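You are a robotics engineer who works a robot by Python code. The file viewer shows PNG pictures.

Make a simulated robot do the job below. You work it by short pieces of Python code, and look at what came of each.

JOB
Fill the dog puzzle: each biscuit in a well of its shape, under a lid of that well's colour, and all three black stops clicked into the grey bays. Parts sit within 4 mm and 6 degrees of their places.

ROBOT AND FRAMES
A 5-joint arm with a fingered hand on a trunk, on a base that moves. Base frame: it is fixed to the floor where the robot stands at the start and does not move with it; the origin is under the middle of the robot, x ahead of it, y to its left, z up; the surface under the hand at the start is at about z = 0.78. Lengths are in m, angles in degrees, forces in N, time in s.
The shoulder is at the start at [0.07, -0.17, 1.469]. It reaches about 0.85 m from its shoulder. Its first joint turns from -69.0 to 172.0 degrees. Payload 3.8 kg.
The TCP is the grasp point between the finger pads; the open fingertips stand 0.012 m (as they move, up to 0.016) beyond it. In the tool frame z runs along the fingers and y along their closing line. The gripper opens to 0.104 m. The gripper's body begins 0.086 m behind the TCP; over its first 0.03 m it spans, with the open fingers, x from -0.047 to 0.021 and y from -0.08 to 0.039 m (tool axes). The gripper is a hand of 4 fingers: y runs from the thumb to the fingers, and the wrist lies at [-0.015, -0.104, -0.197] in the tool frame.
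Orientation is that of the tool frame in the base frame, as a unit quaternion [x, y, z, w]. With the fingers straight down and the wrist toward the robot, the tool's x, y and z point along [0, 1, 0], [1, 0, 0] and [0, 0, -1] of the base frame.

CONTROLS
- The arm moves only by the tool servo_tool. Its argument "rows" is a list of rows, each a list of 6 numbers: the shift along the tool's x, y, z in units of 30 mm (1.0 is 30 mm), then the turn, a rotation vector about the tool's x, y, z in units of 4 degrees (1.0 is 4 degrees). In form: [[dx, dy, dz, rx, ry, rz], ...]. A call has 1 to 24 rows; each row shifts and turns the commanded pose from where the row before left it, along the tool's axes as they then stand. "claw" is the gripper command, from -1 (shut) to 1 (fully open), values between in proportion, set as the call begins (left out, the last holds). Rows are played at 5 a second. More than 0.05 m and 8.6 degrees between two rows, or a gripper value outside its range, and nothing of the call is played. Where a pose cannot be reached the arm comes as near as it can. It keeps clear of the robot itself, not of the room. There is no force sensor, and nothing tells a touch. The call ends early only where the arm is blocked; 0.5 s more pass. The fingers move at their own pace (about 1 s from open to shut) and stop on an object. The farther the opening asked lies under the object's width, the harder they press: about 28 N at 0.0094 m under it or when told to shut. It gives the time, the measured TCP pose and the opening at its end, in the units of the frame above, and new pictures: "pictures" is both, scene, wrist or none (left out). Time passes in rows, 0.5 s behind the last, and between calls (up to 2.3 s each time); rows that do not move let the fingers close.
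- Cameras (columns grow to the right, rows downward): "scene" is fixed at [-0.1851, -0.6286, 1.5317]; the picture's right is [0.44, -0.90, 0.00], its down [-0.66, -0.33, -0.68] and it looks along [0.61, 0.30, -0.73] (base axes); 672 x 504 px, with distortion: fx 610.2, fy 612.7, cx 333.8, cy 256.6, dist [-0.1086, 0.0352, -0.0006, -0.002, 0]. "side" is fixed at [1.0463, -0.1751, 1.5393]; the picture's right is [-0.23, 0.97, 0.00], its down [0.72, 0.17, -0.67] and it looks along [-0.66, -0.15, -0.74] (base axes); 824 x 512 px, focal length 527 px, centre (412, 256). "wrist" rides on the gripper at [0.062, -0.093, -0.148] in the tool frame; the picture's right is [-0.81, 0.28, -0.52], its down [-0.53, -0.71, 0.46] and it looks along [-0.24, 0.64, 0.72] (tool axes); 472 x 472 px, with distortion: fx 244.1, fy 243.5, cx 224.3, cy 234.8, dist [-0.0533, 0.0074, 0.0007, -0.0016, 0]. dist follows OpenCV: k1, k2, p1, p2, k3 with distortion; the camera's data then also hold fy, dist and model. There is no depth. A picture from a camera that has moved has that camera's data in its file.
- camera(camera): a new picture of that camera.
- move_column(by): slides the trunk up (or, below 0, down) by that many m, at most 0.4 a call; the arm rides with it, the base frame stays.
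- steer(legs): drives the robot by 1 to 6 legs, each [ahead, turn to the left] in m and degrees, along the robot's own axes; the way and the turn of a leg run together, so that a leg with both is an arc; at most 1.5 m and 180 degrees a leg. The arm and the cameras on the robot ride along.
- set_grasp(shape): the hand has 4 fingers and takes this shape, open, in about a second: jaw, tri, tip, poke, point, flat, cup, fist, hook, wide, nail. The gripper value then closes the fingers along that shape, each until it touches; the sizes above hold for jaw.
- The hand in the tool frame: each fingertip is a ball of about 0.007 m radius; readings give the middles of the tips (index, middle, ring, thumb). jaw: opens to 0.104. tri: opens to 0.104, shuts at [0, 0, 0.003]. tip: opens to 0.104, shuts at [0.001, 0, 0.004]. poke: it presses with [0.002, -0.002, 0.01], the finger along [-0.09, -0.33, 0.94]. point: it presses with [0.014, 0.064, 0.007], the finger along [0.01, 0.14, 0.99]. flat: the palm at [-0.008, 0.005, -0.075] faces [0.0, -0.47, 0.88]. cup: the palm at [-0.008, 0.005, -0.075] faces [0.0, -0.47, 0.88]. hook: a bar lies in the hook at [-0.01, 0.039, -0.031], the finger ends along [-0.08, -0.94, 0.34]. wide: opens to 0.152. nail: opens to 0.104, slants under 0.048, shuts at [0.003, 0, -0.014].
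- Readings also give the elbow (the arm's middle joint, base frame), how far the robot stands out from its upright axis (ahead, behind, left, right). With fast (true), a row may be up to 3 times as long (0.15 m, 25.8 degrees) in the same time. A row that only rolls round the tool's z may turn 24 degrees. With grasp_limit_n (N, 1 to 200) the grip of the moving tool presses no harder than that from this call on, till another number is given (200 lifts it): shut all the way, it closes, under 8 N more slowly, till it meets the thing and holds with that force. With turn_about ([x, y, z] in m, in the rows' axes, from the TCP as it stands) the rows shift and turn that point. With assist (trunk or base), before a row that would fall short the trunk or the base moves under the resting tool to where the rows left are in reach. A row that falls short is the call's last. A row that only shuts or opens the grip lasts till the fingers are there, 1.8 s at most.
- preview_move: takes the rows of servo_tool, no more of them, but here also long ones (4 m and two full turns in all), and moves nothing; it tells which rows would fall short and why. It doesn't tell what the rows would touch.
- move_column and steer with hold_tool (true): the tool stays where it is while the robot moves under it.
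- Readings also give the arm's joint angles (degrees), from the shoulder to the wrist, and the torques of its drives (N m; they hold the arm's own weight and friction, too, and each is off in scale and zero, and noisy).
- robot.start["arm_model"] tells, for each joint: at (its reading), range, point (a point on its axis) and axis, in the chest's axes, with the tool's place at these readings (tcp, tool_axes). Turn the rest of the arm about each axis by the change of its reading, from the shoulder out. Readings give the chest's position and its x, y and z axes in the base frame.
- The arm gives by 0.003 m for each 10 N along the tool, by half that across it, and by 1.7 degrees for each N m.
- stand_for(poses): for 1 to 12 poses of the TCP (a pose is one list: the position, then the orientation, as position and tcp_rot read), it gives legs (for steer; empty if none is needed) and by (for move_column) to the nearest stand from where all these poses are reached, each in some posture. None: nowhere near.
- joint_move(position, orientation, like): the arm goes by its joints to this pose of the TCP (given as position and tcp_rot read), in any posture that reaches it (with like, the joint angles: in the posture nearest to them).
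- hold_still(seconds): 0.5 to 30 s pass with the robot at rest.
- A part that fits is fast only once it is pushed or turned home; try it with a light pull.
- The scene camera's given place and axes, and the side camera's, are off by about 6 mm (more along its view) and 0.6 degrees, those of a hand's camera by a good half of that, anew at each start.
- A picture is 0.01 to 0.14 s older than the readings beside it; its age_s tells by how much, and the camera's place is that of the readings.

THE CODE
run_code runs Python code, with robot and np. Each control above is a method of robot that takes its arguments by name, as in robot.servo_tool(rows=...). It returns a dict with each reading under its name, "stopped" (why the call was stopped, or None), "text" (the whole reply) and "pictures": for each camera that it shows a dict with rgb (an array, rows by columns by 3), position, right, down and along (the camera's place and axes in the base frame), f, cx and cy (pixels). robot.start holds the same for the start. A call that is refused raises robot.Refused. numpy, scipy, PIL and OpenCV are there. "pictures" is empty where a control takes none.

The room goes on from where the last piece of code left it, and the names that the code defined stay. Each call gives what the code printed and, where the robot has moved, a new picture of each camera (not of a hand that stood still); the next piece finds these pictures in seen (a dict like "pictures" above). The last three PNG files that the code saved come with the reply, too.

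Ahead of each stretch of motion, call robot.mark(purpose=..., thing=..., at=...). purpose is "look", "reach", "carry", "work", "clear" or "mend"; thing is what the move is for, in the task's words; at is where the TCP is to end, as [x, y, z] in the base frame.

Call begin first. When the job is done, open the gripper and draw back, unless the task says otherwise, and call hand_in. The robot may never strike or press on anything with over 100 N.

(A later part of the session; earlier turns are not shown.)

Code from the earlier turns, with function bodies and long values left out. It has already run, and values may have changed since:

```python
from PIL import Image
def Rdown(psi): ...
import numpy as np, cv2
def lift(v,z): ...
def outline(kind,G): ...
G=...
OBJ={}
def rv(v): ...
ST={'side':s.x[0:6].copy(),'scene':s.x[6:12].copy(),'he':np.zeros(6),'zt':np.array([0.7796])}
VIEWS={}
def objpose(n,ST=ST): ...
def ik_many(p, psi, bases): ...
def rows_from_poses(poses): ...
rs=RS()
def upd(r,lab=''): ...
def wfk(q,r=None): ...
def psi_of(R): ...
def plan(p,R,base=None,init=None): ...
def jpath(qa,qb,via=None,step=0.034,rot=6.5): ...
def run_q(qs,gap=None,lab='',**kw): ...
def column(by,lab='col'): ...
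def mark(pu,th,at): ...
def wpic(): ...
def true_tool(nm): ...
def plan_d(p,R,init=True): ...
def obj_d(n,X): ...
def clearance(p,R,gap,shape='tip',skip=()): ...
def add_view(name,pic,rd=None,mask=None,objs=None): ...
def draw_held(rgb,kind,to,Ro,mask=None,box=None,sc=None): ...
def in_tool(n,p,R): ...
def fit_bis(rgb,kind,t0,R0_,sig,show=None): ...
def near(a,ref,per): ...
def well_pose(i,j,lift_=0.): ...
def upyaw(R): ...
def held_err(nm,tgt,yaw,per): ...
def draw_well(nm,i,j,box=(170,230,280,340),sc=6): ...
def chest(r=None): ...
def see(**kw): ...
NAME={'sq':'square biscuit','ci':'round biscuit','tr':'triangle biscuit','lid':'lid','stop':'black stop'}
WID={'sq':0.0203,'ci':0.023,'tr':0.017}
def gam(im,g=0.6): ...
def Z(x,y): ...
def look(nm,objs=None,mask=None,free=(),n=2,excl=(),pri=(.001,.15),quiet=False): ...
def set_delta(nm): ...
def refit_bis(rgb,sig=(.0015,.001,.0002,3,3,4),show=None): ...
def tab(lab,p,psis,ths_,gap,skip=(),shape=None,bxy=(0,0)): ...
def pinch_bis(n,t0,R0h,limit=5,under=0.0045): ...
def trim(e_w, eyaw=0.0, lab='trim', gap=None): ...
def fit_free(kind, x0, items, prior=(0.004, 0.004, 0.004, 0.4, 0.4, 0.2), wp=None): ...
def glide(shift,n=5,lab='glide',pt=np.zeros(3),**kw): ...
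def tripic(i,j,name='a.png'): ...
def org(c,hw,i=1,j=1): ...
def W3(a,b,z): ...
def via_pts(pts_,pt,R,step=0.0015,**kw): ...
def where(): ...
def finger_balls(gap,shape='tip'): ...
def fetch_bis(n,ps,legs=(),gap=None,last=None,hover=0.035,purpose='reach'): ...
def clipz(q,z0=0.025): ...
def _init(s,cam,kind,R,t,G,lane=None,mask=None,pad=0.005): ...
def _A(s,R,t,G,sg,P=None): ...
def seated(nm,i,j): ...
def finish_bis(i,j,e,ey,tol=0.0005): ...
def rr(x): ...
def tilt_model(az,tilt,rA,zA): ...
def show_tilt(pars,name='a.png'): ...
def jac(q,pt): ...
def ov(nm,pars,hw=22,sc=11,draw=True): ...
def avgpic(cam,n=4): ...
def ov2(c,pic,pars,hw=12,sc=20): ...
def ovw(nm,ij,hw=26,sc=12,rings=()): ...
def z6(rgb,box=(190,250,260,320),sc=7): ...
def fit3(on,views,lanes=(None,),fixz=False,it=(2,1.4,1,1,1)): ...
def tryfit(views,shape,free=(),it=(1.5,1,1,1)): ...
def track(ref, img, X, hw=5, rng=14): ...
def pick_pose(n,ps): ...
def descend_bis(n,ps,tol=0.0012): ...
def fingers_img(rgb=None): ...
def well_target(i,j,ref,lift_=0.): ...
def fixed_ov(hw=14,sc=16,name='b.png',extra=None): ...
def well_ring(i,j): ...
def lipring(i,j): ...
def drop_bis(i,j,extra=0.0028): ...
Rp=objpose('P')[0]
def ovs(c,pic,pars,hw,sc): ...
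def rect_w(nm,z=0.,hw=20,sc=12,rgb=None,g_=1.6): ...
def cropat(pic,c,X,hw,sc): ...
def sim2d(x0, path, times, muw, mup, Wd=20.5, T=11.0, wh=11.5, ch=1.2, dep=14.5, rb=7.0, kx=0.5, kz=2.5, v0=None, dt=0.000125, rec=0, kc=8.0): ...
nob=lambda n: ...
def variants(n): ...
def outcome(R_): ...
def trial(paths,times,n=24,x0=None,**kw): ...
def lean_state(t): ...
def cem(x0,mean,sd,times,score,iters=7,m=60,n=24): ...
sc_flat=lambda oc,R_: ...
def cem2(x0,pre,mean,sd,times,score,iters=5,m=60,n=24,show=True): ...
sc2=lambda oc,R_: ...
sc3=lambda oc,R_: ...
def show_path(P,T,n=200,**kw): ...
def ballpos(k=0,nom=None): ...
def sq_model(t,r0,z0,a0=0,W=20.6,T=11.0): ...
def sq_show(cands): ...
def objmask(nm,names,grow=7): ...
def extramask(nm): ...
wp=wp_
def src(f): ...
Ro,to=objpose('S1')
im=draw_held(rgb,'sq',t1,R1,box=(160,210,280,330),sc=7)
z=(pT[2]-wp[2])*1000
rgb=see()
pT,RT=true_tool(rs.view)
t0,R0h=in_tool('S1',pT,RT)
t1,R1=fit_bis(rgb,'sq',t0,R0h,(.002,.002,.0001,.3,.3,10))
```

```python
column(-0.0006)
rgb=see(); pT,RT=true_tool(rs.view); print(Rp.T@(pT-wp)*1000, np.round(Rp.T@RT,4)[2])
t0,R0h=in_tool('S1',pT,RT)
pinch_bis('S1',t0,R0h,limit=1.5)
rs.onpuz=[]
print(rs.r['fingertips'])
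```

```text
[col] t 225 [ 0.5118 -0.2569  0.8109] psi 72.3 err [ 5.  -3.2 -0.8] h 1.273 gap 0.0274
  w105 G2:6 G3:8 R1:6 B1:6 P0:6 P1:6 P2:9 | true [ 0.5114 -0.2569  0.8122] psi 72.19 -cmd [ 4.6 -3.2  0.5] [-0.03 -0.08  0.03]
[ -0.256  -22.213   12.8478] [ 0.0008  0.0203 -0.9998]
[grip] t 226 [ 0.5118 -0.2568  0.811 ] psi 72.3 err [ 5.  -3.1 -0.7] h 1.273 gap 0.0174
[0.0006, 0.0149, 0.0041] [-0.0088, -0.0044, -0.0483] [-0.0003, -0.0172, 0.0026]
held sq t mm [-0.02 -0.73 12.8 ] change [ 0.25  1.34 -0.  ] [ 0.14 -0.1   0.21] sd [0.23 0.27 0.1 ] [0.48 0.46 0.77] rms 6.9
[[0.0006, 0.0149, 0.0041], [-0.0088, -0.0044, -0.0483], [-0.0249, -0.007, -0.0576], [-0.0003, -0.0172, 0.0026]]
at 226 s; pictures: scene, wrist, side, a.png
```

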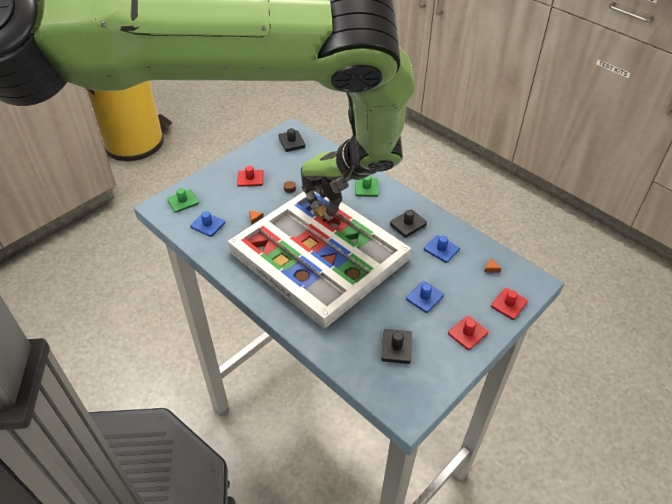

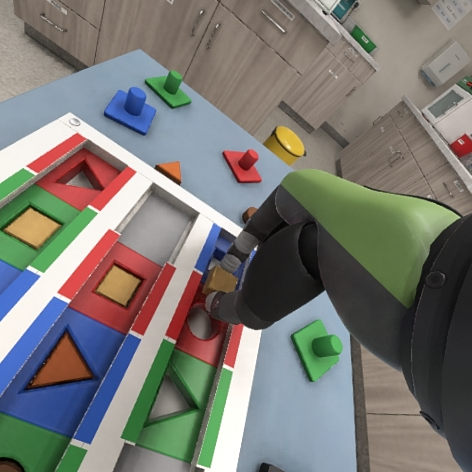

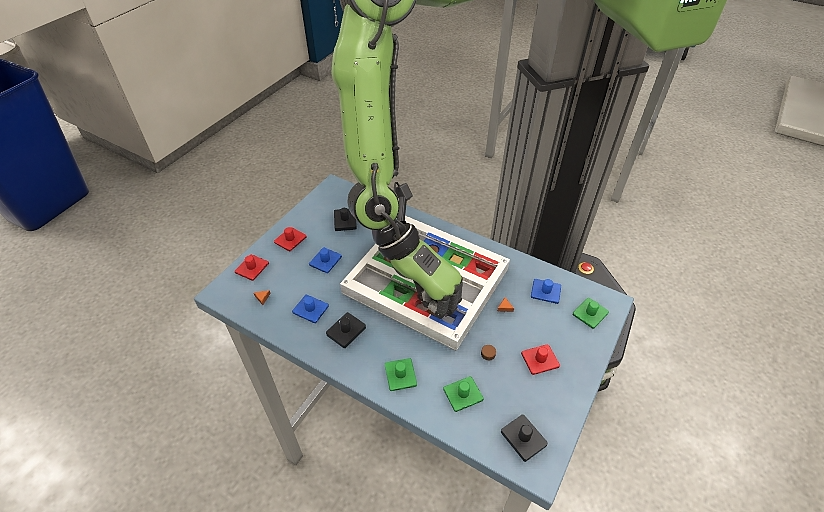

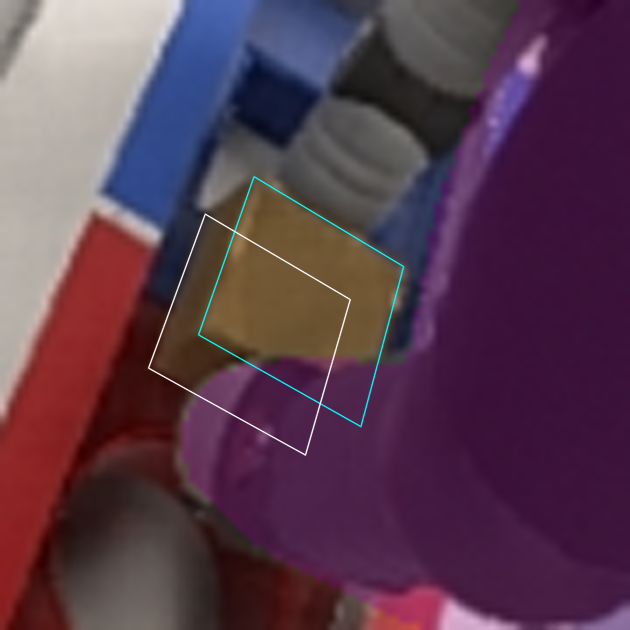

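```python
L=rs.log
for k in range(len(L)-40,len(L)):
    lab,q,r=L[k]; print(k,lab,'t %.1f'%r['t'],np.round(r['position'],4),r['chest position'],r['trunk travel left (down, up)'],r['finger_gap'])
r=robot.camera(camera='wrist'); print(r['text'][:600]); print(r['pictures']['wrist'].keys(), r['pictures']['wrist']['position'])
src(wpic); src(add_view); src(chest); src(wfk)
```

```text
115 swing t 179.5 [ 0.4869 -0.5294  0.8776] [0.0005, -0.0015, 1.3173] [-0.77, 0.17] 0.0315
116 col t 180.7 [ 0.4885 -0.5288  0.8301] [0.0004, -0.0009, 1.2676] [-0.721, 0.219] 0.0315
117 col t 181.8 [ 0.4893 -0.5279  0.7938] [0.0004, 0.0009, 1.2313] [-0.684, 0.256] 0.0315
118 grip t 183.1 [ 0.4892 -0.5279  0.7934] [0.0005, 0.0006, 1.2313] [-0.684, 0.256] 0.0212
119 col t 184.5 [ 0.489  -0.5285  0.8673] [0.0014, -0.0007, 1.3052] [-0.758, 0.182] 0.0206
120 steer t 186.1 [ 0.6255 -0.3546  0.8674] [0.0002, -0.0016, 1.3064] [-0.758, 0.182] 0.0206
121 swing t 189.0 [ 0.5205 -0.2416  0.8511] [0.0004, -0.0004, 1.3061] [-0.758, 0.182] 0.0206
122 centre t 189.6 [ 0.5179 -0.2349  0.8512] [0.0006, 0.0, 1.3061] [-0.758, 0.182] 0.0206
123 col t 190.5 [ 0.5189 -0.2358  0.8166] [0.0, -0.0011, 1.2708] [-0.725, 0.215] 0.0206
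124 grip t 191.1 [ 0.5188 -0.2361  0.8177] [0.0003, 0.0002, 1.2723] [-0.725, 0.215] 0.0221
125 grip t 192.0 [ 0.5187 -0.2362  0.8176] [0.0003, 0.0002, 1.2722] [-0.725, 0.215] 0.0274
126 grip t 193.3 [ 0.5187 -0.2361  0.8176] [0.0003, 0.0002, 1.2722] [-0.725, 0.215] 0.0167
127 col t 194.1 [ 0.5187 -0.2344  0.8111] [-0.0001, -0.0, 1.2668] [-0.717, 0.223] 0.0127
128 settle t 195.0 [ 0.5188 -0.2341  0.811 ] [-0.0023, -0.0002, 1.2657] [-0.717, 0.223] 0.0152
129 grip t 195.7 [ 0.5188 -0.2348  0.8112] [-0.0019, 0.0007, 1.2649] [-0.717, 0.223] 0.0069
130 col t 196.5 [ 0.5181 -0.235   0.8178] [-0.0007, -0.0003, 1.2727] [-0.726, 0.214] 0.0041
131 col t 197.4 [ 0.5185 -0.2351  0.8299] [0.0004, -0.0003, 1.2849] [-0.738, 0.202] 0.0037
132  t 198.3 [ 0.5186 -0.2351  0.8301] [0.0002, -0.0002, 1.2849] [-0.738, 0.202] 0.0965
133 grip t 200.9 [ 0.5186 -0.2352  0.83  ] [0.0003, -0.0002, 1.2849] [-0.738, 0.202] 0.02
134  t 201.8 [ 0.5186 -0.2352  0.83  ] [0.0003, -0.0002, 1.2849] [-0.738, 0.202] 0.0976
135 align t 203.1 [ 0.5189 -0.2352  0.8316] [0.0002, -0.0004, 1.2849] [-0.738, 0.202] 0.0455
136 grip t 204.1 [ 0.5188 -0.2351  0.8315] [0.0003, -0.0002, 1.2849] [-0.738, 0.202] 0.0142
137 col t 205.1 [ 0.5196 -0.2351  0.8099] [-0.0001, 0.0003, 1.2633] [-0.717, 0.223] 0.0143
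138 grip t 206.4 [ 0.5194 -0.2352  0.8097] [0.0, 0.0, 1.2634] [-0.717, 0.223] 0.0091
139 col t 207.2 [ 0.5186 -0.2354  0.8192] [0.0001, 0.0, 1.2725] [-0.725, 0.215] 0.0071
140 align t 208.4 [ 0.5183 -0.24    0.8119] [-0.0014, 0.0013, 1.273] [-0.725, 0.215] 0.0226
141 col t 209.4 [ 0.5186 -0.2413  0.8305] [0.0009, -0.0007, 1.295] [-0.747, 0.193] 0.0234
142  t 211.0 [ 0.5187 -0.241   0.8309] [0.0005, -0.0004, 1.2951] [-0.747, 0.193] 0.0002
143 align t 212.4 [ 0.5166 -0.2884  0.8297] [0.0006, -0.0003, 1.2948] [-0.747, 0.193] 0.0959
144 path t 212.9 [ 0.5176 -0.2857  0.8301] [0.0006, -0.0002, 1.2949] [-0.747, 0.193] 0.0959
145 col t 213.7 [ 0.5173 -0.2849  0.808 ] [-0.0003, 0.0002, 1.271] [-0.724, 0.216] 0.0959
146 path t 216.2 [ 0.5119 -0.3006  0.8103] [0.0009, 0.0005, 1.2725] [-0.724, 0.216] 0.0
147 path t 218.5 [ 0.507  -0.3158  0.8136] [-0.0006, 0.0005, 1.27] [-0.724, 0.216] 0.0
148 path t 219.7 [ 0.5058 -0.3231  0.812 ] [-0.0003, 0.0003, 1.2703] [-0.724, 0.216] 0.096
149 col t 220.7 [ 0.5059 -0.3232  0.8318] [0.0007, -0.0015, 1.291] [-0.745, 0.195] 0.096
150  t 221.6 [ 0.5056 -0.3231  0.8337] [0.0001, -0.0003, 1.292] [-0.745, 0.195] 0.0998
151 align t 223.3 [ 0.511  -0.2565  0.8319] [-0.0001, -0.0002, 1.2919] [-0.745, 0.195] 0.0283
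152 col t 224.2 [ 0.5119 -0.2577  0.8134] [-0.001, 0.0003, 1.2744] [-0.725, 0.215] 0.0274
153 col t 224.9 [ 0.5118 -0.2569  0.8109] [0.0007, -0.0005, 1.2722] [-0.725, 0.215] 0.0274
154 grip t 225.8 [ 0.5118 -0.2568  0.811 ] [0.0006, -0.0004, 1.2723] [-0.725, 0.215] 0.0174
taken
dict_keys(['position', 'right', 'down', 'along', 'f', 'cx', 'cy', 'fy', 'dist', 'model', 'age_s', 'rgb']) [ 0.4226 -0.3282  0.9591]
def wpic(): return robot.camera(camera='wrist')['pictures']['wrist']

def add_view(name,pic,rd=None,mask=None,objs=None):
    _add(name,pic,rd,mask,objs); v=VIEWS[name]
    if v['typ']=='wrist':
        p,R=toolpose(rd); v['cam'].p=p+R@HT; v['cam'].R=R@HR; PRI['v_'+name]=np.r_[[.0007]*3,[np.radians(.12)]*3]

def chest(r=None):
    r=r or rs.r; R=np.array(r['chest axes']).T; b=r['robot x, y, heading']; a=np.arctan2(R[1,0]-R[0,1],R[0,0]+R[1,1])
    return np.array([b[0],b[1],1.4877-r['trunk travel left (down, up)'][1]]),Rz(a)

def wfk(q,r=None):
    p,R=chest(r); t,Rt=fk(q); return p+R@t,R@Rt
at 226 s; pictures: none, as the robot has not moved
```

```python
rgb=see(); pT,RT=true_tool(rs.view); print(Rp.T@(pT-wp)*1000, np.round(Rp.T@RT,4)[2])
h=rs.held; print(Rp.T@(pT+RT@h['t']-wp)*1000)
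print([ (lab,np.round(np.array(r['fingertips'])[[0,3]]*1000,1).tolist()) for lab,q,r in rs.log if lab=='grip' and r['shape']=='tip' and 0.016<r['finger_gap']<0.024])
```

```text
w106 G2:7 G3:9 R1:7 B1:6 P0:7 P1:7 P2:9 | true [ 0.5116 -0.257   0.8124] psi 72.22 -cmd [ 4.7 -3.2  0.7] [-0.05 -0.1   0.06]
[ -0.0863 -22.1949  13.0501] [ 0.0005  0.02   -0.9998]
[ -0.0741 -22.6678   0.2384]
[('grip', [[0.7, 12.9, 4.0], [0.4, -17.7, 3.4]]), ('grip', [[0.1, 16.8, 3.9], [-0.6, -16.5, 3.1]]), ('grip', [[-0.1, 20.1, 4.6], [-0.2, -18.9, 2.7]]), ('grip', [[0.1, 18.6, 4.7], [-0.1, -15.6, 2.4]]), ('grip', [[0.0, 16.5, 3.7], [-0.7, -17.2, 3.7]]), ('grip', [[0.2, 16.9, 4.6], [0.3, -17.9, 3.3]]), ('grip', [[1.2, 13.3, 4.1], [0.2, -13.2, 2.0]]), ('grip', [[0.6, 14.9, 4.1], [-0.3, -17.2, 2.6]])]
at 226 s; pictures: none, as the robot has not moved
```

```python
rs.held['t'][2]=0.01305
h=rs.held
def ins_pose(pitch,zthumb,bias=-0.3,ps=None):
    yP=np.degrees(ST['P'][2]); ps=near(yP-upyaw(Rdown(0)@h['R']),72,90) if ps is None else ps
    R=Rdown(ps)@rv(np.radians([pitch,0,0])); c=W3(0,bias,0); p=c-R@h['t']
    p[2]=wp[2]+zthumb/1000-(R@[0,-0.0172,0.0031])[2]
    return p,R
for pitch in (-1,-2,-3,-4,-6):
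    p,R=ins_pose(pitch,9.0+0.06*abs(pitch))
    o,t=outline('sq',G); X=(lift(o,0)@(R@h['R']).T+p+R@h['t']-wp)@Rp*1000
    print(pitch,'tcp',np.round(Rp.T@(p-wp)*1000,1),'bottom z',np.round(X[:,2].min(),2),np.round(X[:,2].max(),2),[clearance(p,R,g,'tip',skip=['S1'])[0] for g in (0.0174,0.021,0.0253)])
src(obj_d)
```

```text
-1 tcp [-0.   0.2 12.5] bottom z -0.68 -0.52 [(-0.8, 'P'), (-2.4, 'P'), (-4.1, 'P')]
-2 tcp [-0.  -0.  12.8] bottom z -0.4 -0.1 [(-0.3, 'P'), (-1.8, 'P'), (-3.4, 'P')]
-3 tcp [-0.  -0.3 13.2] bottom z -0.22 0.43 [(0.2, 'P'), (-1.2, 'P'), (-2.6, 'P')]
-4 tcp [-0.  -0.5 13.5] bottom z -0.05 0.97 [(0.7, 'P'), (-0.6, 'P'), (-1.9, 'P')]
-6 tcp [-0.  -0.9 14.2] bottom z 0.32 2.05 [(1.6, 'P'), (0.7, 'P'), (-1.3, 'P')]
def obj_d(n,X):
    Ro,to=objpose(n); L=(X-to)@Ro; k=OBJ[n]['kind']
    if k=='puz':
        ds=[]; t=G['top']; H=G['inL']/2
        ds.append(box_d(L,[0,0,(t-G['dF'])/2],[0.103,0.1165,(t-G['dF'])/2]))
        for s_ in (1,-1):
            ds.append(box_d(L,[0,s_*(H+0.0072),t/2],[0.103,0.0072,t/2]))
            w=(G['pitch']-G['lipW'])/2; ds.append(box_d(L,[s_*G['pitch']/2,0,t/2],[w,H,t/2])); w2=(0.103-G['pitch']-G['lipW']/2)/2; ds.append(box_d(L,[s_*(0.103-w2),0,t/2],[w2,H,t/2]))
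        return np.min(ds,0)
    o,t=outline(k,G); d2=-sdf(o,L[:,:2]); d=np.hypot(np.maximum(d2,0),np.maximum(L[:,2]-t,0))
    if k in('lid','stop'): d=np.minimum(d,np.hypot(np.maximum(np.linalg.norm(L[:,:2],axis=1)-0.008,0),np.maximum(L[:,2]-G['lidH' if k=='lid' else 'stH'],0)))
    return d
at 226 s; pictures: none, as the robot has not moved
```

```python
def settle(s=0.5): upd(robot.hold_still(seconds=s),'settle')
p,R=ins_pose(-2,9.05)
mark('carry',NAME['sq'],p)
column(0.004)
q,hh=plan_d(p,R); print('dh',hh-chest()[0][2])
qs=jpath(rs.q,q,step=0.008); print(len(qs),[round((wfk(x)[0][2]+rs.dp[2]-wp[2])*1000,1) for x in qs])
assert min(wfk(x)[0][2]+rs.dp[2]-wp[2] for x in qs)>0.0155
run_q(qs,lab='carry')
rs.rgb_l=wpic()['rgb']; t0=rs.held['t'].copy(); t1,R1=refit_bis(rs.rgb_l,show='a.png')
```

```text
[col] t 226 [ 0.512  -0.2566  0.8168] psi 72.3 err [ 5.1 -2.9  1.1] h 1.277 gap 0.0172
dh -0.011572994860360897
7 [np.float64(17.1), np.float64(17.6), np.float64(19.2), np.float64(21.3), np.float64(23.0), np.float64(24.0), np.float64(24.3)]
[carry] t 228 [ 0.5193 -0.2363  0.8229] psi 71.8 err [ 5.6 -3.7 -0. ] h 1.277 gap 0.0174
held sq t mm [ 0.06 -0.63 13.01] change [ 0.58  0.34 -0.01] [ 1.5  -3.2   0.24] sd [0.25 0.28 0.2 ] [1.37 1.14 0.63] rms 7.1
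at 228 s; pictures: scene, wrist, side, a.png
```

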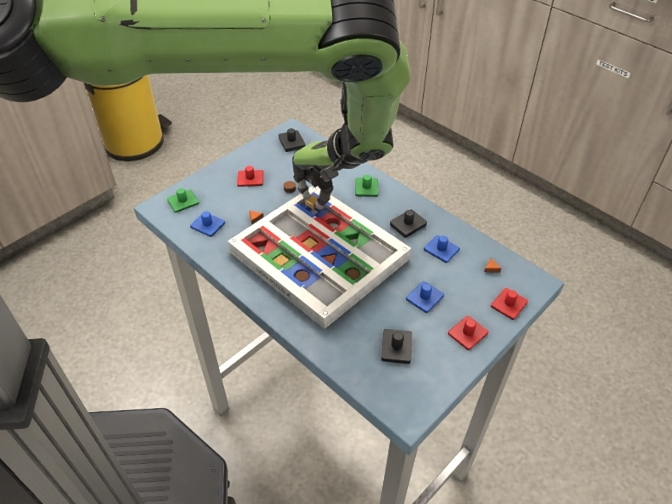

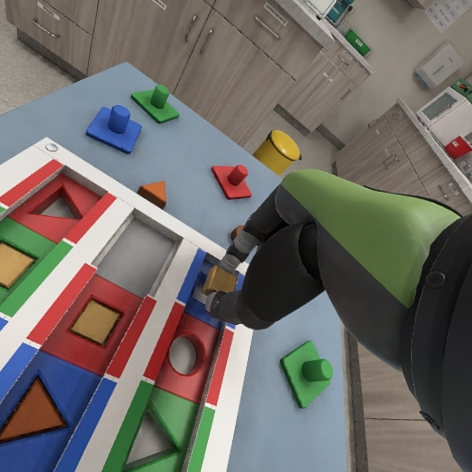

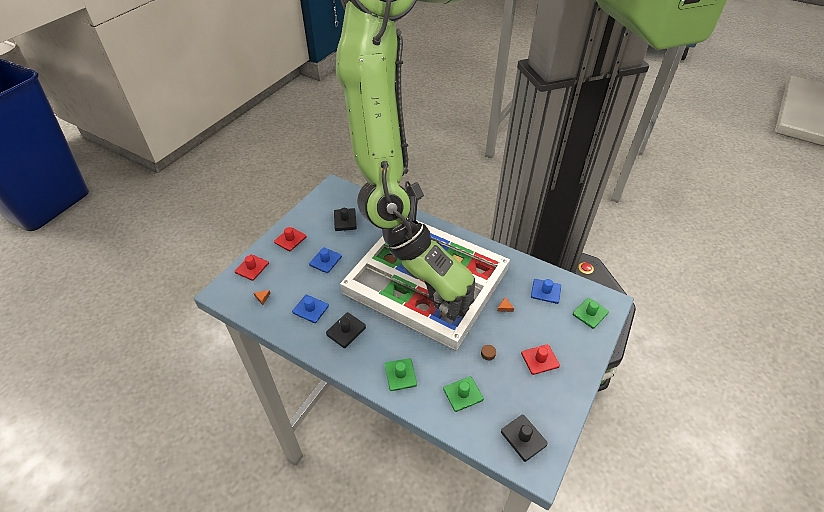

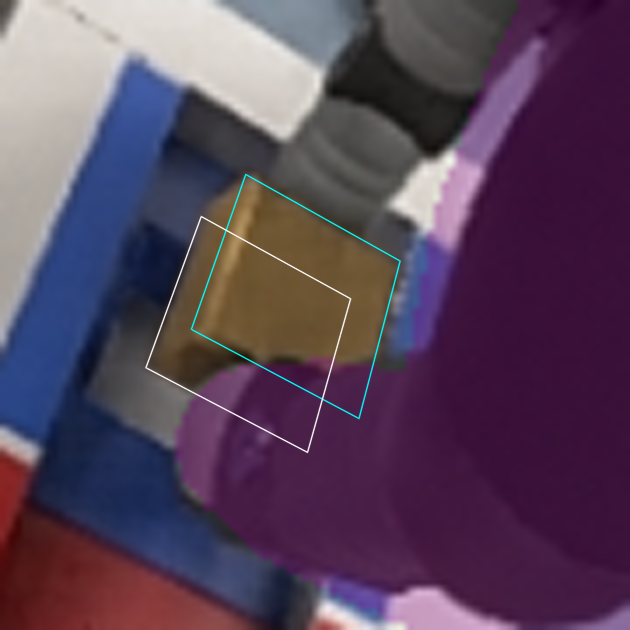

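```python
rs.held['t']=np.array([0.00002,-0.00068,0.01305])
rgb=see(); yP=np.degrees(ST['P'][2]); e,ey=held_err(rs.view,W3(0,-0.3,0),yP,90)
pT,RT=true_tool(rs.view); print(Rp.T@(pT-wp)*1000, np.round(Rp.T@RT,4)[2])
b=(175,235,275,335)
Image.fromarray(gam(np.hstack([draw_held(rgb,rs.held['kind'],rs.held['t'],rs.held['R'],box=b,sc=6),draw_well(rs.view,2,2,box=b,sc=6)]),0.75)).save('a.png')
```

```text
w107 G2:7 G3:8 R1:7 B1:6 P0:7 P1:7 P2:10 | true [ 0.5185 -0.2363  0.8238] psi 71.77 -cmd [ 4.7 -3.6  0.8] [-0.11  0.05  0.09]
held - target (across, along, up) mm [ 0.07 -0.37 11.36] yaw 0.03 tilt 0.6
[ 0.1159 -0.3902 24.4228] [ 0.0021  0.033  -0.9995]
at 228 s; pictures: a.png
```

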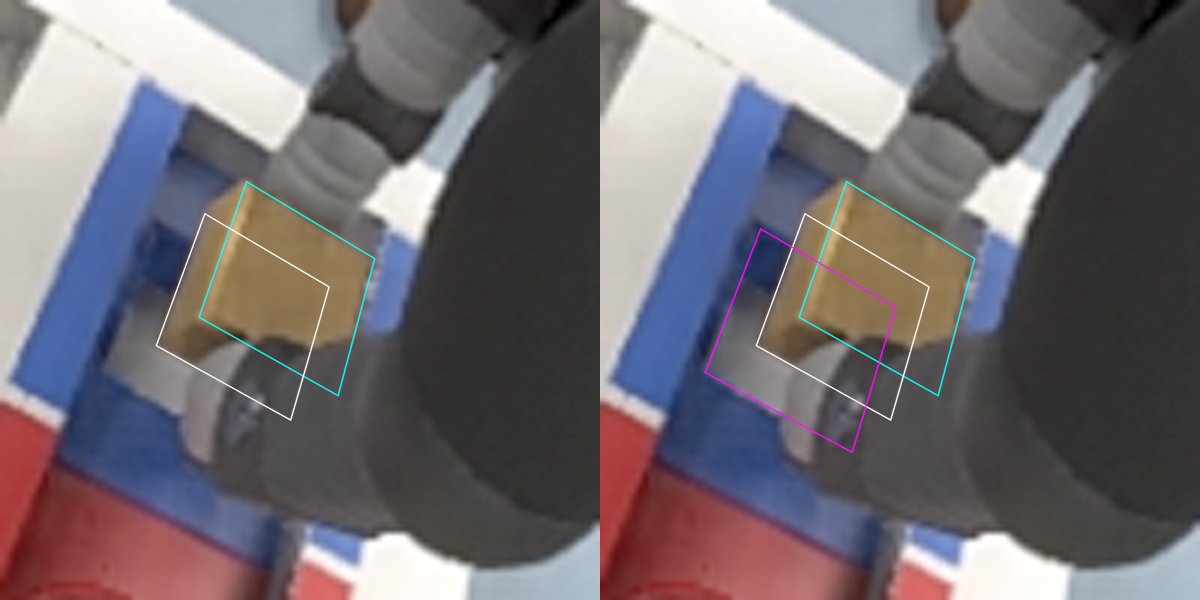

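```python
column(-0.0117); settle()
rgb=see(); e,ey=held_err(rs.view,W3(0,0,0),yP,90)
pT,RT=true_tool(rs.view); print(Rp.T@(pT-wp)*1000, np.round(Rp.T@RT,4)[2], rs.r['fingertips'])
t1,R1=refit_bis(rgb)
Image.fromarray(gam(np.hstack([draw_held(rgb,rs.held['kind'],rs.held['t'],rs.held['R'],box=b,sc=6),draw_well(rs.view,2,2,box=b,sc=6)]),0.75)).save('a.png')
```

```text
[col] t 229 [ 0.519  -0.2352  0.8119] psi 71.8 err [ 5.3 -2.6  1. ] h 1.265 gap 0.0177
  w108 G2:7 G3:9 R1:6 B1:6 P0:7 P1:7 P2:10 | true [ 0.5179 -0.2358  0.8121] psi 71.74 -cmd [ 4.2 -3.1  1.2] [-0.13  0.04  0.06]
held - target (across, along, up) mm [-0.56 -0.36 -0.32] yaw 0.00 tilt 0.6
[-0.5163 -0.073  12.7419] [ 0.0018  0.0328 -0.9995] [[0.0006, 0.0149, 0.0041], [-0.0089, -0.0036, -0.0498], [-0.0252, -0.0069, -0.0574], [0.0014, -0.0166, 0.003]]
held sq t mm [ 0.79 -0.48 13.06] change [ 0.47 -0.01  0.  ] [-1.28  1.89  0.49] sd [0.23 0.27 0.2 ] [1.22 0.94 0.5 ] rms 7.0
at 229 s; pictures: scene, wrist, side, a.png
```

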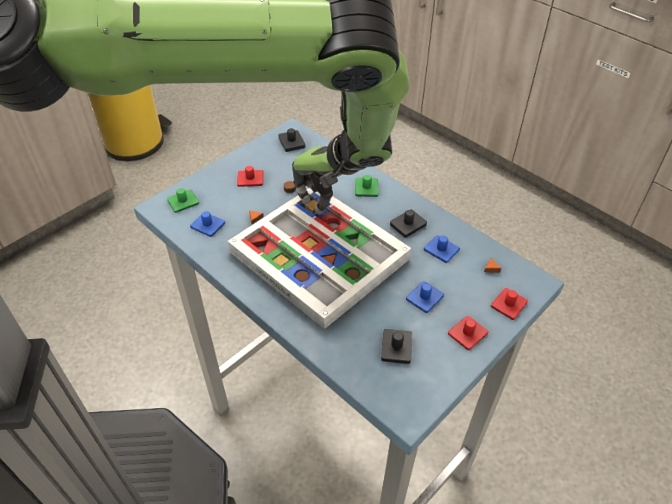

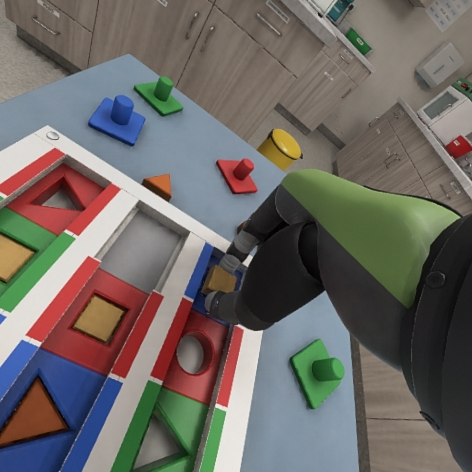

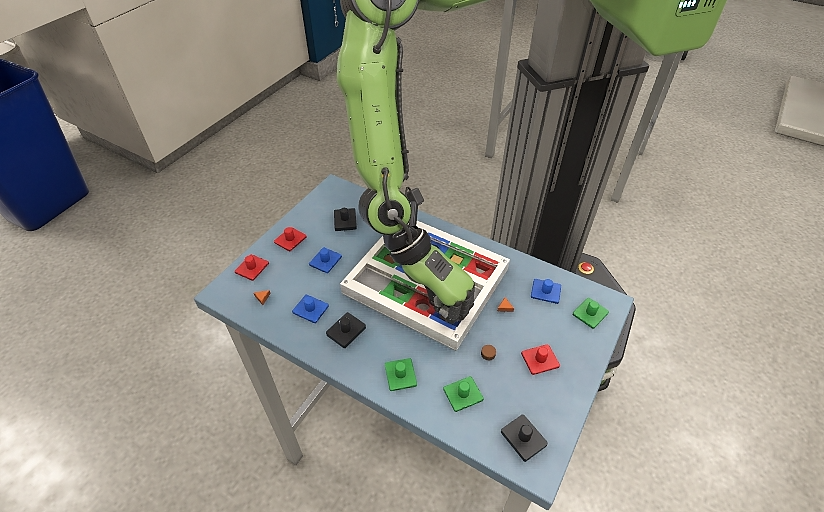

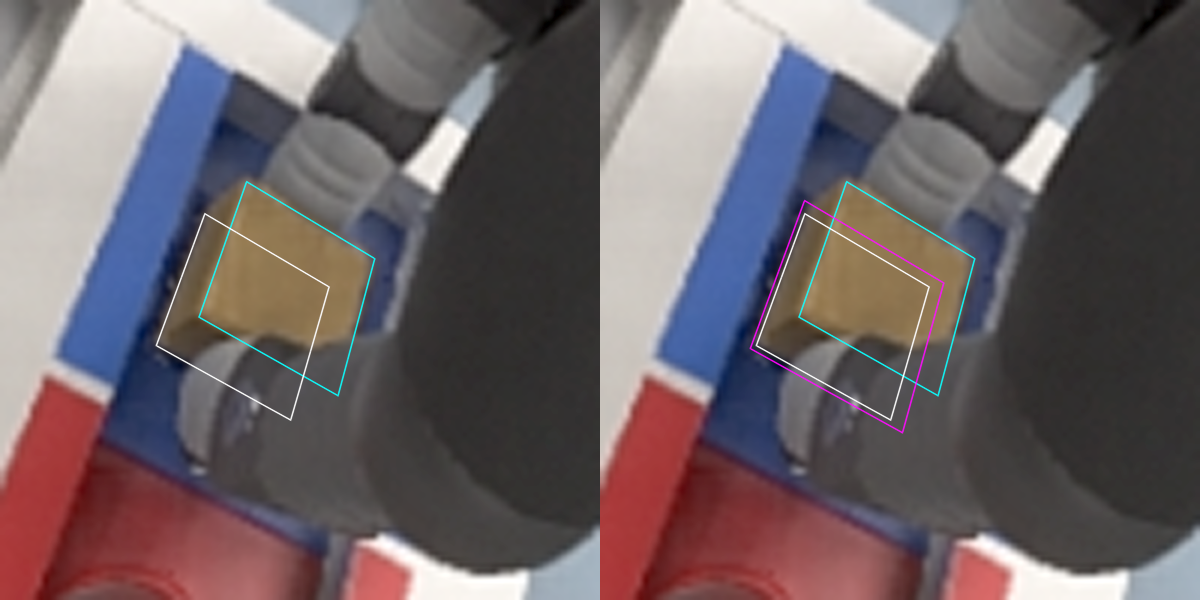

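```python
trim(Rp@np.array([-0.0008,0,0]))
rgb=see(); e,ey=held_err(rs.view,W3(0,0,0),yP,90)
pT,RT=true_tool(rs.view); print(Rp.T@(pT-wp)*1000, np.round(Rp.T@RT,4)[2], rs.r['fingertips'])
t1,R1=refit_bis(rgb)
Image.fromarray(gam(np.hstack([draw_held(rgb,rs.held['kind'],rs.held['t'],rs.held['R'],box=b,sc=6),draw_well(rs.view,2,2,box=b,sc=6)]),0.75)).save('a.png')
```

```text
trim [ 0.76 -0.25 -0.  ] -0.0 lean [ 0.06 -0.18  0.  ]
[trim] t 230 [ 0.5195 -0.2348  0.8123] psi 71.7 err [ 5.2 -1.9  1.4] h 1.265 gap 0.0177
  w109 G2:7 G3:9 R1:7 B1:6 P0:7 P1:7 P2:10 | true [ 0.5185 -0.2358  0.812 ] psi 71.66 -cmd [ 4.1 -3.   1.1] [-0.09  0.12 -0.01]
held - target (across, along, up) mm [-0.04 -0.26 -0.35] yaw -0.08 tilt 0.5
[-0.0068  0.0281 12.7135] [ 0.0002  0.032  -0.9995] [[0.0006, 0.0149, 0.0041], [-0.0089, -0.0036, -0.0498], [-0.0252, -0.0069, -0.0574], [0.0014, -0.0166, 0.003]]
held sq t mm [ 0.61 -0.49 13.07] change [0.45 0.06 0.01] [-0.81  0.77  0.87] sd [0.23 0.27 0.2 ] [1.14 0.9  0.52] rms 6.7
at 230 s; pictures: scene, wrist, side, a.png
```

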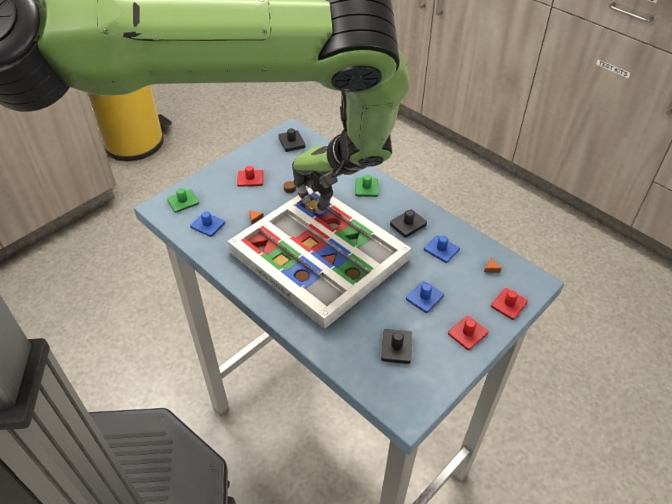

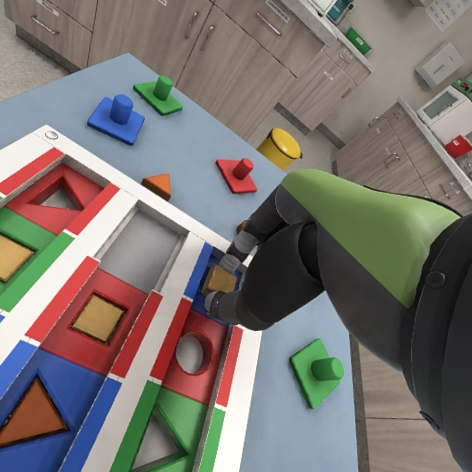

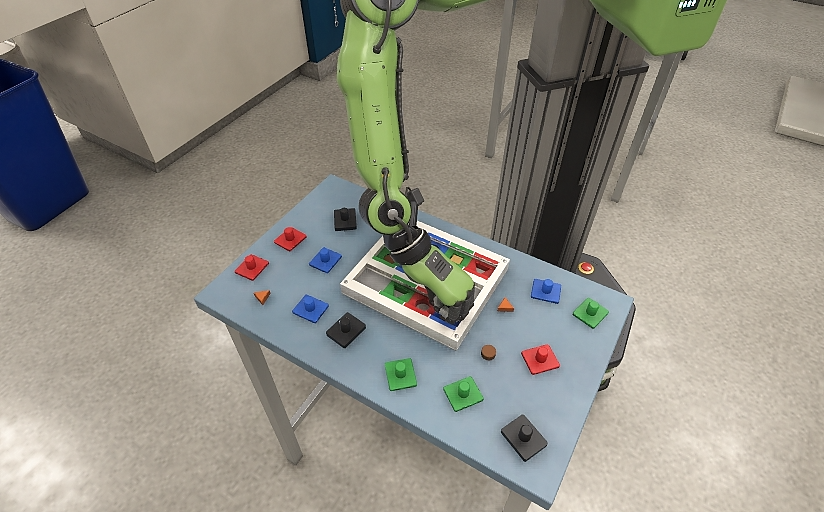

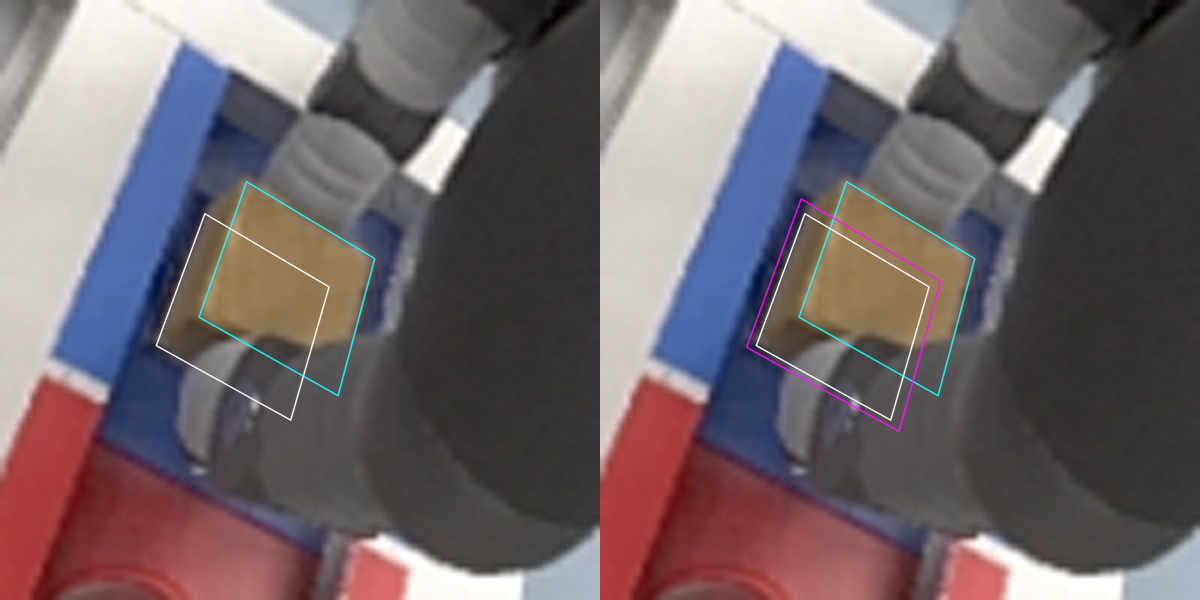

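```python
drop_bis(2,2,extra=0.005)
```

```text
[grip] t 231 [ 0.5191 -0.2357  0.8123] psi 71.7 err [ 4.8 -2.7  1.4] h 1.265 gap 0.026
[0.0001, 0.0178, 0.004] [-0.0077, -0.0042, -0.0487] [-0.0001, -0.0212, 0.0037]
  w110 G2:7 G3:8 R1:6 B1:6 P0:7 P1:7 P2:9 | true [ 0.5185 -0.2364  0.8121] psi 71.71 -cmd [ 4.2 -3.4  1.2] [ 0.18 -0.31  0.04]
fingers by picture: gap 24.8 mid -0.62 0.85 0.9
at 231 s; pictures: scene, wrist, side, a.png
```

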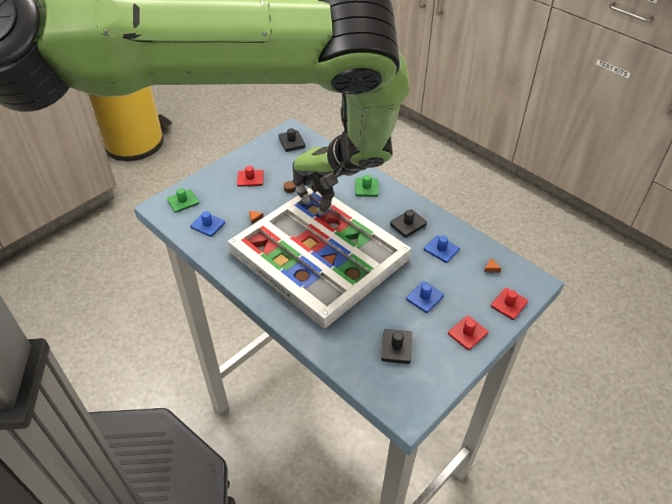

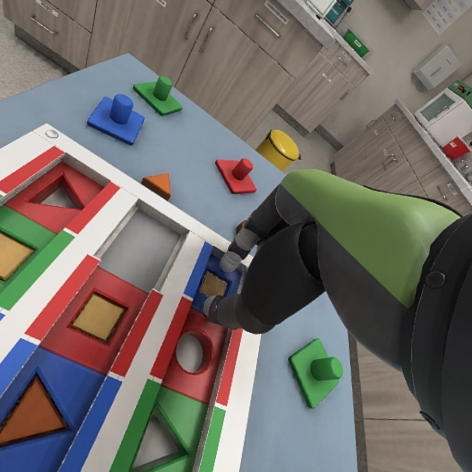

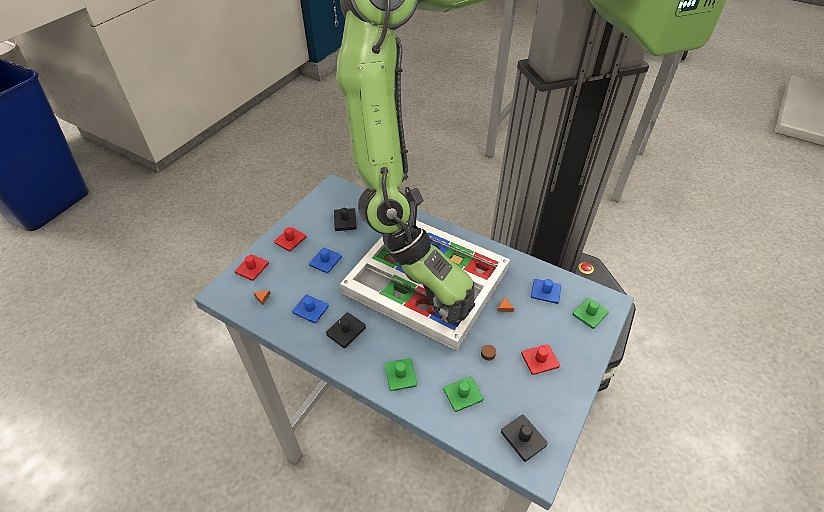

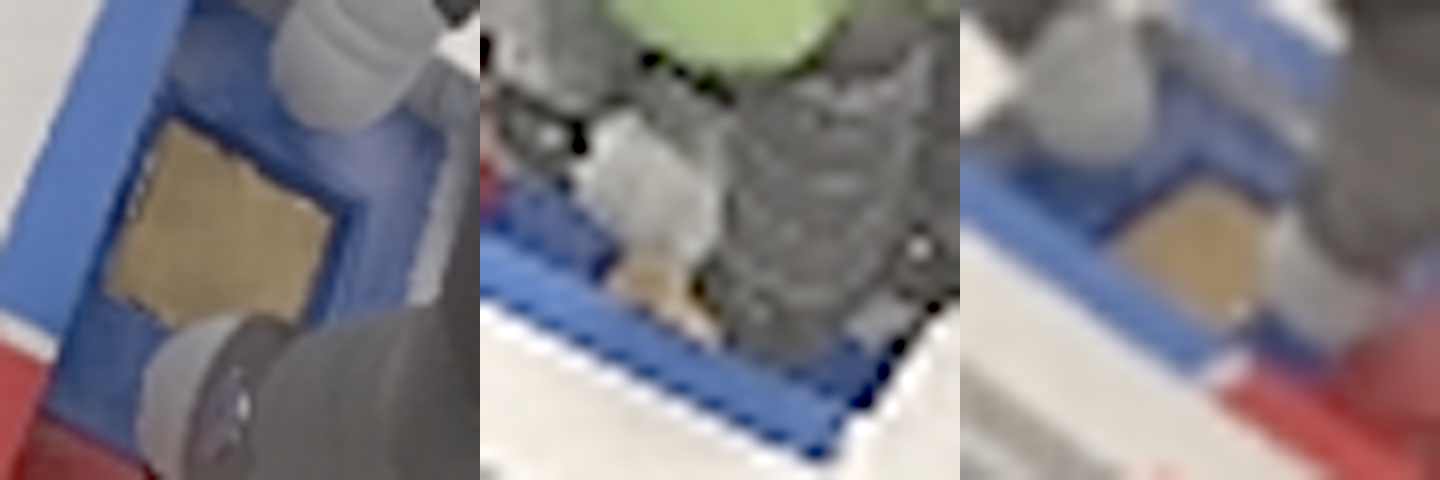

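```python
Image.fromarray(np.hstack([rect_w(rs.view,z=-3.55,hw=20,sc=14),rect_w(rs.view,z=0,hw=20,sc=14)])).save('a.png')
print(ST['C1'],rs.filled)
c,ps=pick_pose('C1',45)
tab('C1',c,range(20,100,10),[25,32,40],WID['ci']+0.011,skip=['C1'])
w=well_pose(2,1)+[0,0,0.0125]
tab('w21',w,range(40,100,5),[25,32,40],WID['ci']+0.005)
```

```text
[ 0.565  -0.1597 -0.0678] [(0, 1), (0, 0), (1, 1), (1, 0), (1, 2), (2, 2)]
C1 psi 20 25:(h1.17 m11 s0.5) 32:(h1.21 m11 s0.6) 40:(h1.26 m13 s0.9) (18.1, 'P')
C1 psi 30 25:(h1.16 m14 s0.7) 32:(h1.21 m13 s0.7) 40:(h1.27 m13 s0.8) (14.0, 'P')
C1 psi 40 25:(h1.16 m16 s0.9) 32:(h1.21 m13 s0.8) 40:(h1.27 m13 s0.8) (10.7, 'P')
C1 psi 50 25:(h1.16 m16 s1.0) 32:(h1.21 m13 s0.8) 40:(h1.26 m12 s0.7) (8.2, 'P')
C1 psi 60 25:(h1.15 m17 s1.0) 32:(h1.21 m13 s0.8) 40:(h1.26 m11 s0.7) (6.6, 'P')
C1 psi 70 25:(h1.14 m17 s1.2) 32:(h1.20 m12 s0.9) 40:(h1.25 m9 s0.7) (6.0, 'P')
C1 psi 80 25:(h1.13 m17 s1.3) 32:(h1.19 m11 s0.9) 40:(h1.24 m8 s0.7) (6.2, 'P')
C1 psi 90 25:(h1.11 m16 s1.5) 32:(h1.18 m10 s1.0) 40:(h1.23 m6 s0.8) (7.4, 'P')
w21 psi 40 25:(h1.27 m12 s0.7) 32:(h1.32 m11 s0.7) 40:(h1.36 m13 s0.6) (-2.6, 'P')
w21 psi 45 25:(h1.27 m11 s0.7) 32:(h1.31 m11 s0.6) 40:(h1.35 m12 s0.6) (-0.9, 'P')
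w21 psi 50 25:(h1.27 m10 s0.7) 32:(h1.31 m10 s0.6) 40:(h1.35 m10 s0.6) (0.7, 'P')
w21 psi 55 25:(h1.26 m10 s0.7) 32:(h1.30 m9 s0.6) 40:(h1.34 m9 s0.6) (0.7, 'P')
w21 psi 60 25:(h1.26 m9 s0.7) 32:(h1.30 m8 s0.6) 40:(h1.33 m7 s0.6) (0.7, 'P')
w21 psi 65 25:(h1.25 m8 s0.7) 32:(h1.29 m7 s0.6) 40:(h1.32 m6 s0.6) (0.7, 'P')
w21 psi 70 25:(h1.25 m7 s0.7) 32:(h1.28 m6 s0.6) 40:(h1.32 m5 s0.6) (0.7, 'P')
w21 psi 75 25:(h1.24 m7 s0.7) 32:(h1.28 m5 s0.6) 40:(h1.31 m3 s0.6) (0.7, 'P')
w21 psi 80 25:(h1.24 m6 s0.8) 32:(h1.27 m3 s0.6) 40:(h1.30 m2 s0.6) (0.7, 'P')
w21 psi 85 25:(h1.23 m5 s0.8) 32:(h1.27 m2 s0.7) 40:(h1.29 m1 s0.6) (0.7, 'P')
w21 psi 90 25:(h1.23 m4 s0.8) 32:(h1.26 m1 s0.7) (0.7, 'P')
w21 psi 95 25:(h1.23 m2 s0.8) (0.6, 'P')
at 231 s; pictures: a.png
```

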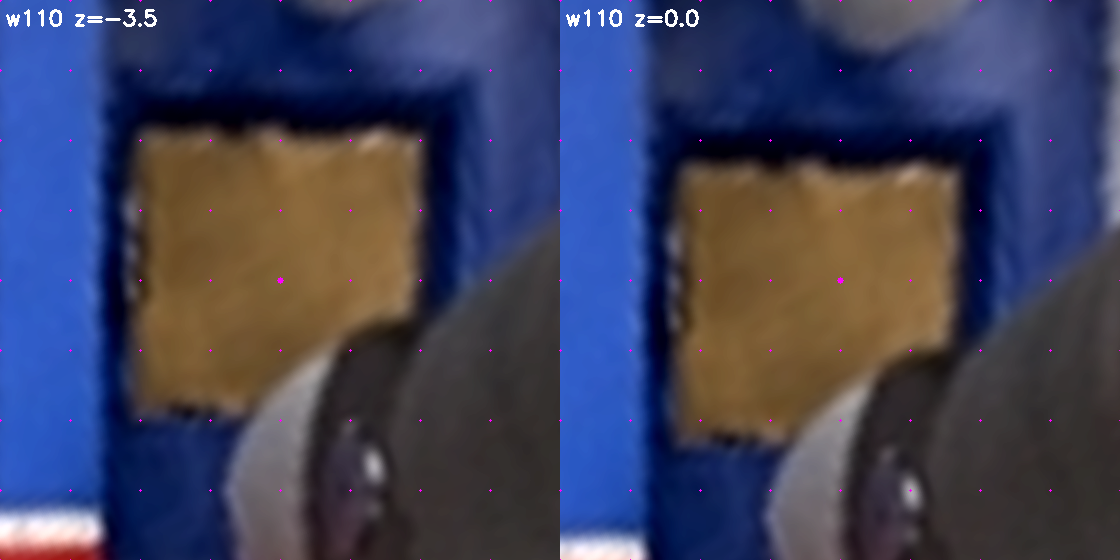

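```python
def see(**kw):
    if rs.log[-1][0] in('col','steer'): settle()
    rs.nv+=1; rs.view='w%d'%rs.nv; return look(rs.view,**kw)
UP=0.0016
OBJ['S1']['gone']=True
t0,R0h,ok=fetch_bis('C1',55,last=NAME['sq'])
print(ok)
Image.fromarray(gam(draw_held(VIEWS[rs.view]['cam'].rgb,'ci',t0,R0h))).save('a.png')
```

```text
C1 clearance [(7.4, 'P'), (34.4, 'R1')]
[col] t 232 [ 0.5184 -0.2359  0.8368] psi 71.9 err [ 3.9 -3.1  0.9] h 1.290 gap 0.0259
[swing] t 234 [ 0.5657 -0.159   0.8783] psi 55.3 err [ 4.9 -2.1  1.5] h 1.290 gap 0.0336
[col] t 235 [ 0.5659 -0.1601  0.8299] psi 55.3 err [ 5.  -3.2  1.1] h 1.242 gap 0.0336
  w111 G2:7 G3:7 R1:7 C1:5 T1:9 P1:8 P2:9 | true [ 0.5661 -0.1602  0.8302] psi 55.32 -cmd [ 5.2 -3.4  1.4] [ 0.29 -0.1   0.34]
correction mm [-1.08  0.52] deg -0.32
[centre] t 236 [ 0.5634 -0.1582  0.8286] psi 54.7 err [ 3.7 -1.9  0.5] h 1.242 gap 0.0336
[col] t 237 [ 0.564  -0.1584  0.7952] psi 54.7 err [ 4.2 -2.1  2.1] h 1.207 gap 0.0336
  w112 G2:7 G3:7 R1:8 C1:7 T1:10 P1:8 P2:9 | true [ 0.5648 -0.159   0.7954] psi 54.85 -cmd [ 5.  -2.6  2.3] [ 0.2  -0.39  0.19]
part in tool [-0.6 -0.4 13.4] yaw err -0.2
True
at 238 s; pictures: scene, wrist, side, a.png
```

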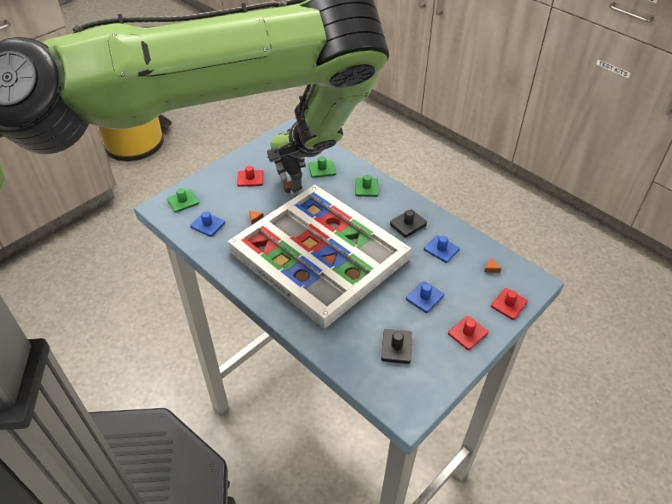

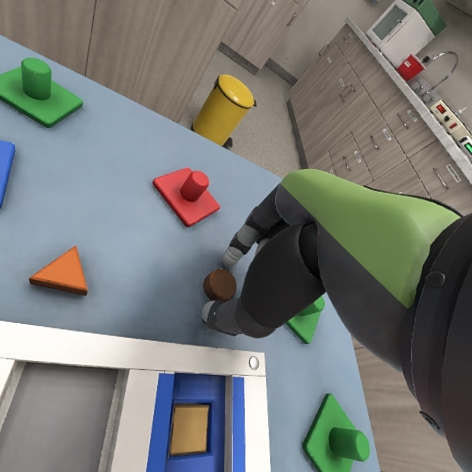

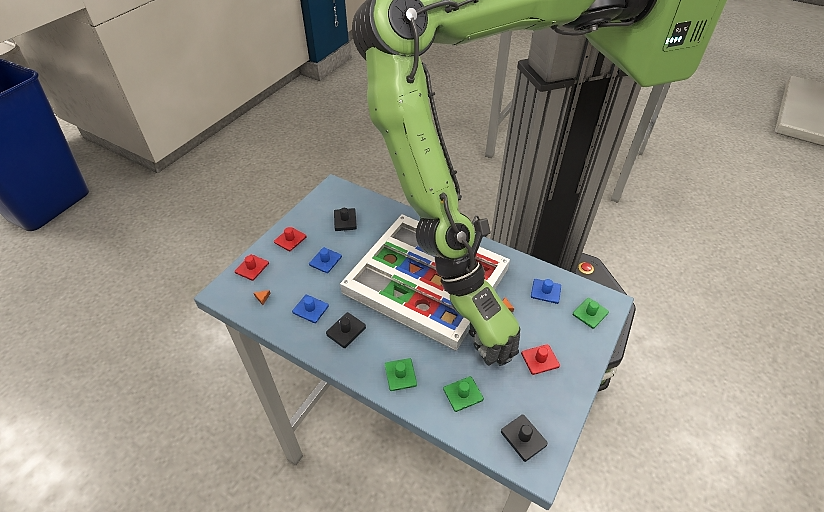

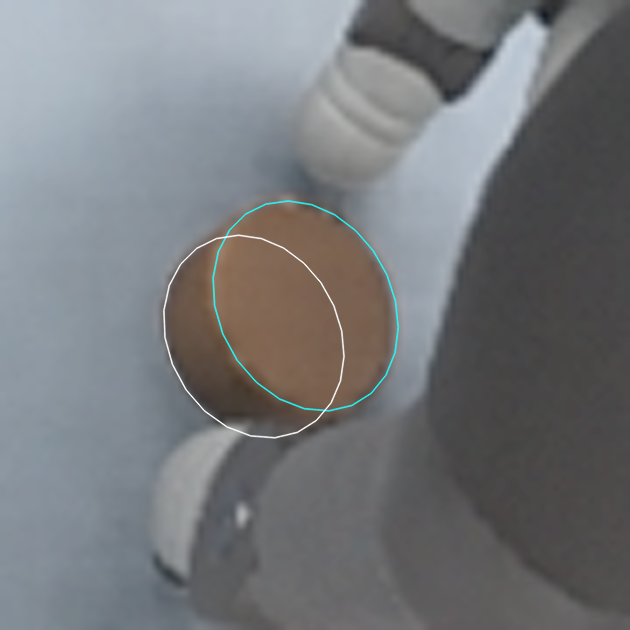

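```python
print(rs.r['position'], rs.r['fingertips'], ST['zt'])
rgb=see(); pT,RT=true_tool(rs.view); t0,R0h=in_tool('C1',pT,RT); print(np.round(t0*1000,2), RT[2])
if t0[2]>0.0133:
    column(-(t0[2]-0.0129)); rgb=see(); pT,RT=true_tool(rs.view); t0,R0h=in_tool('C1',pT,RT); print(np.round(t0*1000,2))
pinch_bis('C1',t0,R0h,limit=1.5)
```

```text
[0.5638, -0.1586, 0.795] [[0.0, 0.0244, 0.004], [-0.0077, -0.0044, -0.0467], [-0.0248, -0.0076, -0.0554], [0.0001, -0.0248, 0.0033]] [0.782]
  w113 G2:7 G3:7 R1:7 C1:7 T1:9 P1:8 P2:9 | true [ 0.5648 -0.159   0.7954] psi 54.85 -cmd [ 5.  -2.7  2.3] [ 0.2  -0.38  0.19]
[-0.56 -0.45 13.4 ] [-0.0049  0.0017 -1.    ]
[col] t 238 [ 0.564  -0.1577  0.7934] psi 54.7 err [ 4.3 -1.4  0.3] h 1.207 gap 0.0336
  w114 G2:6 G3:7 R1:7 C1:6 T1:9 P1:8 P2:9 | true [ 0.5649 -0.1591  0.7941] psi 54.79 -cmd [ 5.1 -2.8  1.1] [ 0.07 -0.24  0.13]
[-0.4  -0.35 12.17]
[grip] t 240 [ 0.564  -0.1577  0.7936] psi 54.7 err [ 4.2 -1.4  0.5] h 1.207 gap 0.0222
[-0.0002, 0.0177, 0.0043] [-0.0082, -0.0034, -0.0496] [0.0003, -0.02, 0.0029]
held ci t mm [-0.11 -0.63 12.19] change [ 0.32 -0.29  0.02] [-0.02 -0.2  -0.  ] sd [0.22 0.25 0.1 ] [0.45 0.45 0.01] rms 3.6
at 240 s; pictures: scene, wrist, side, a.png
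```

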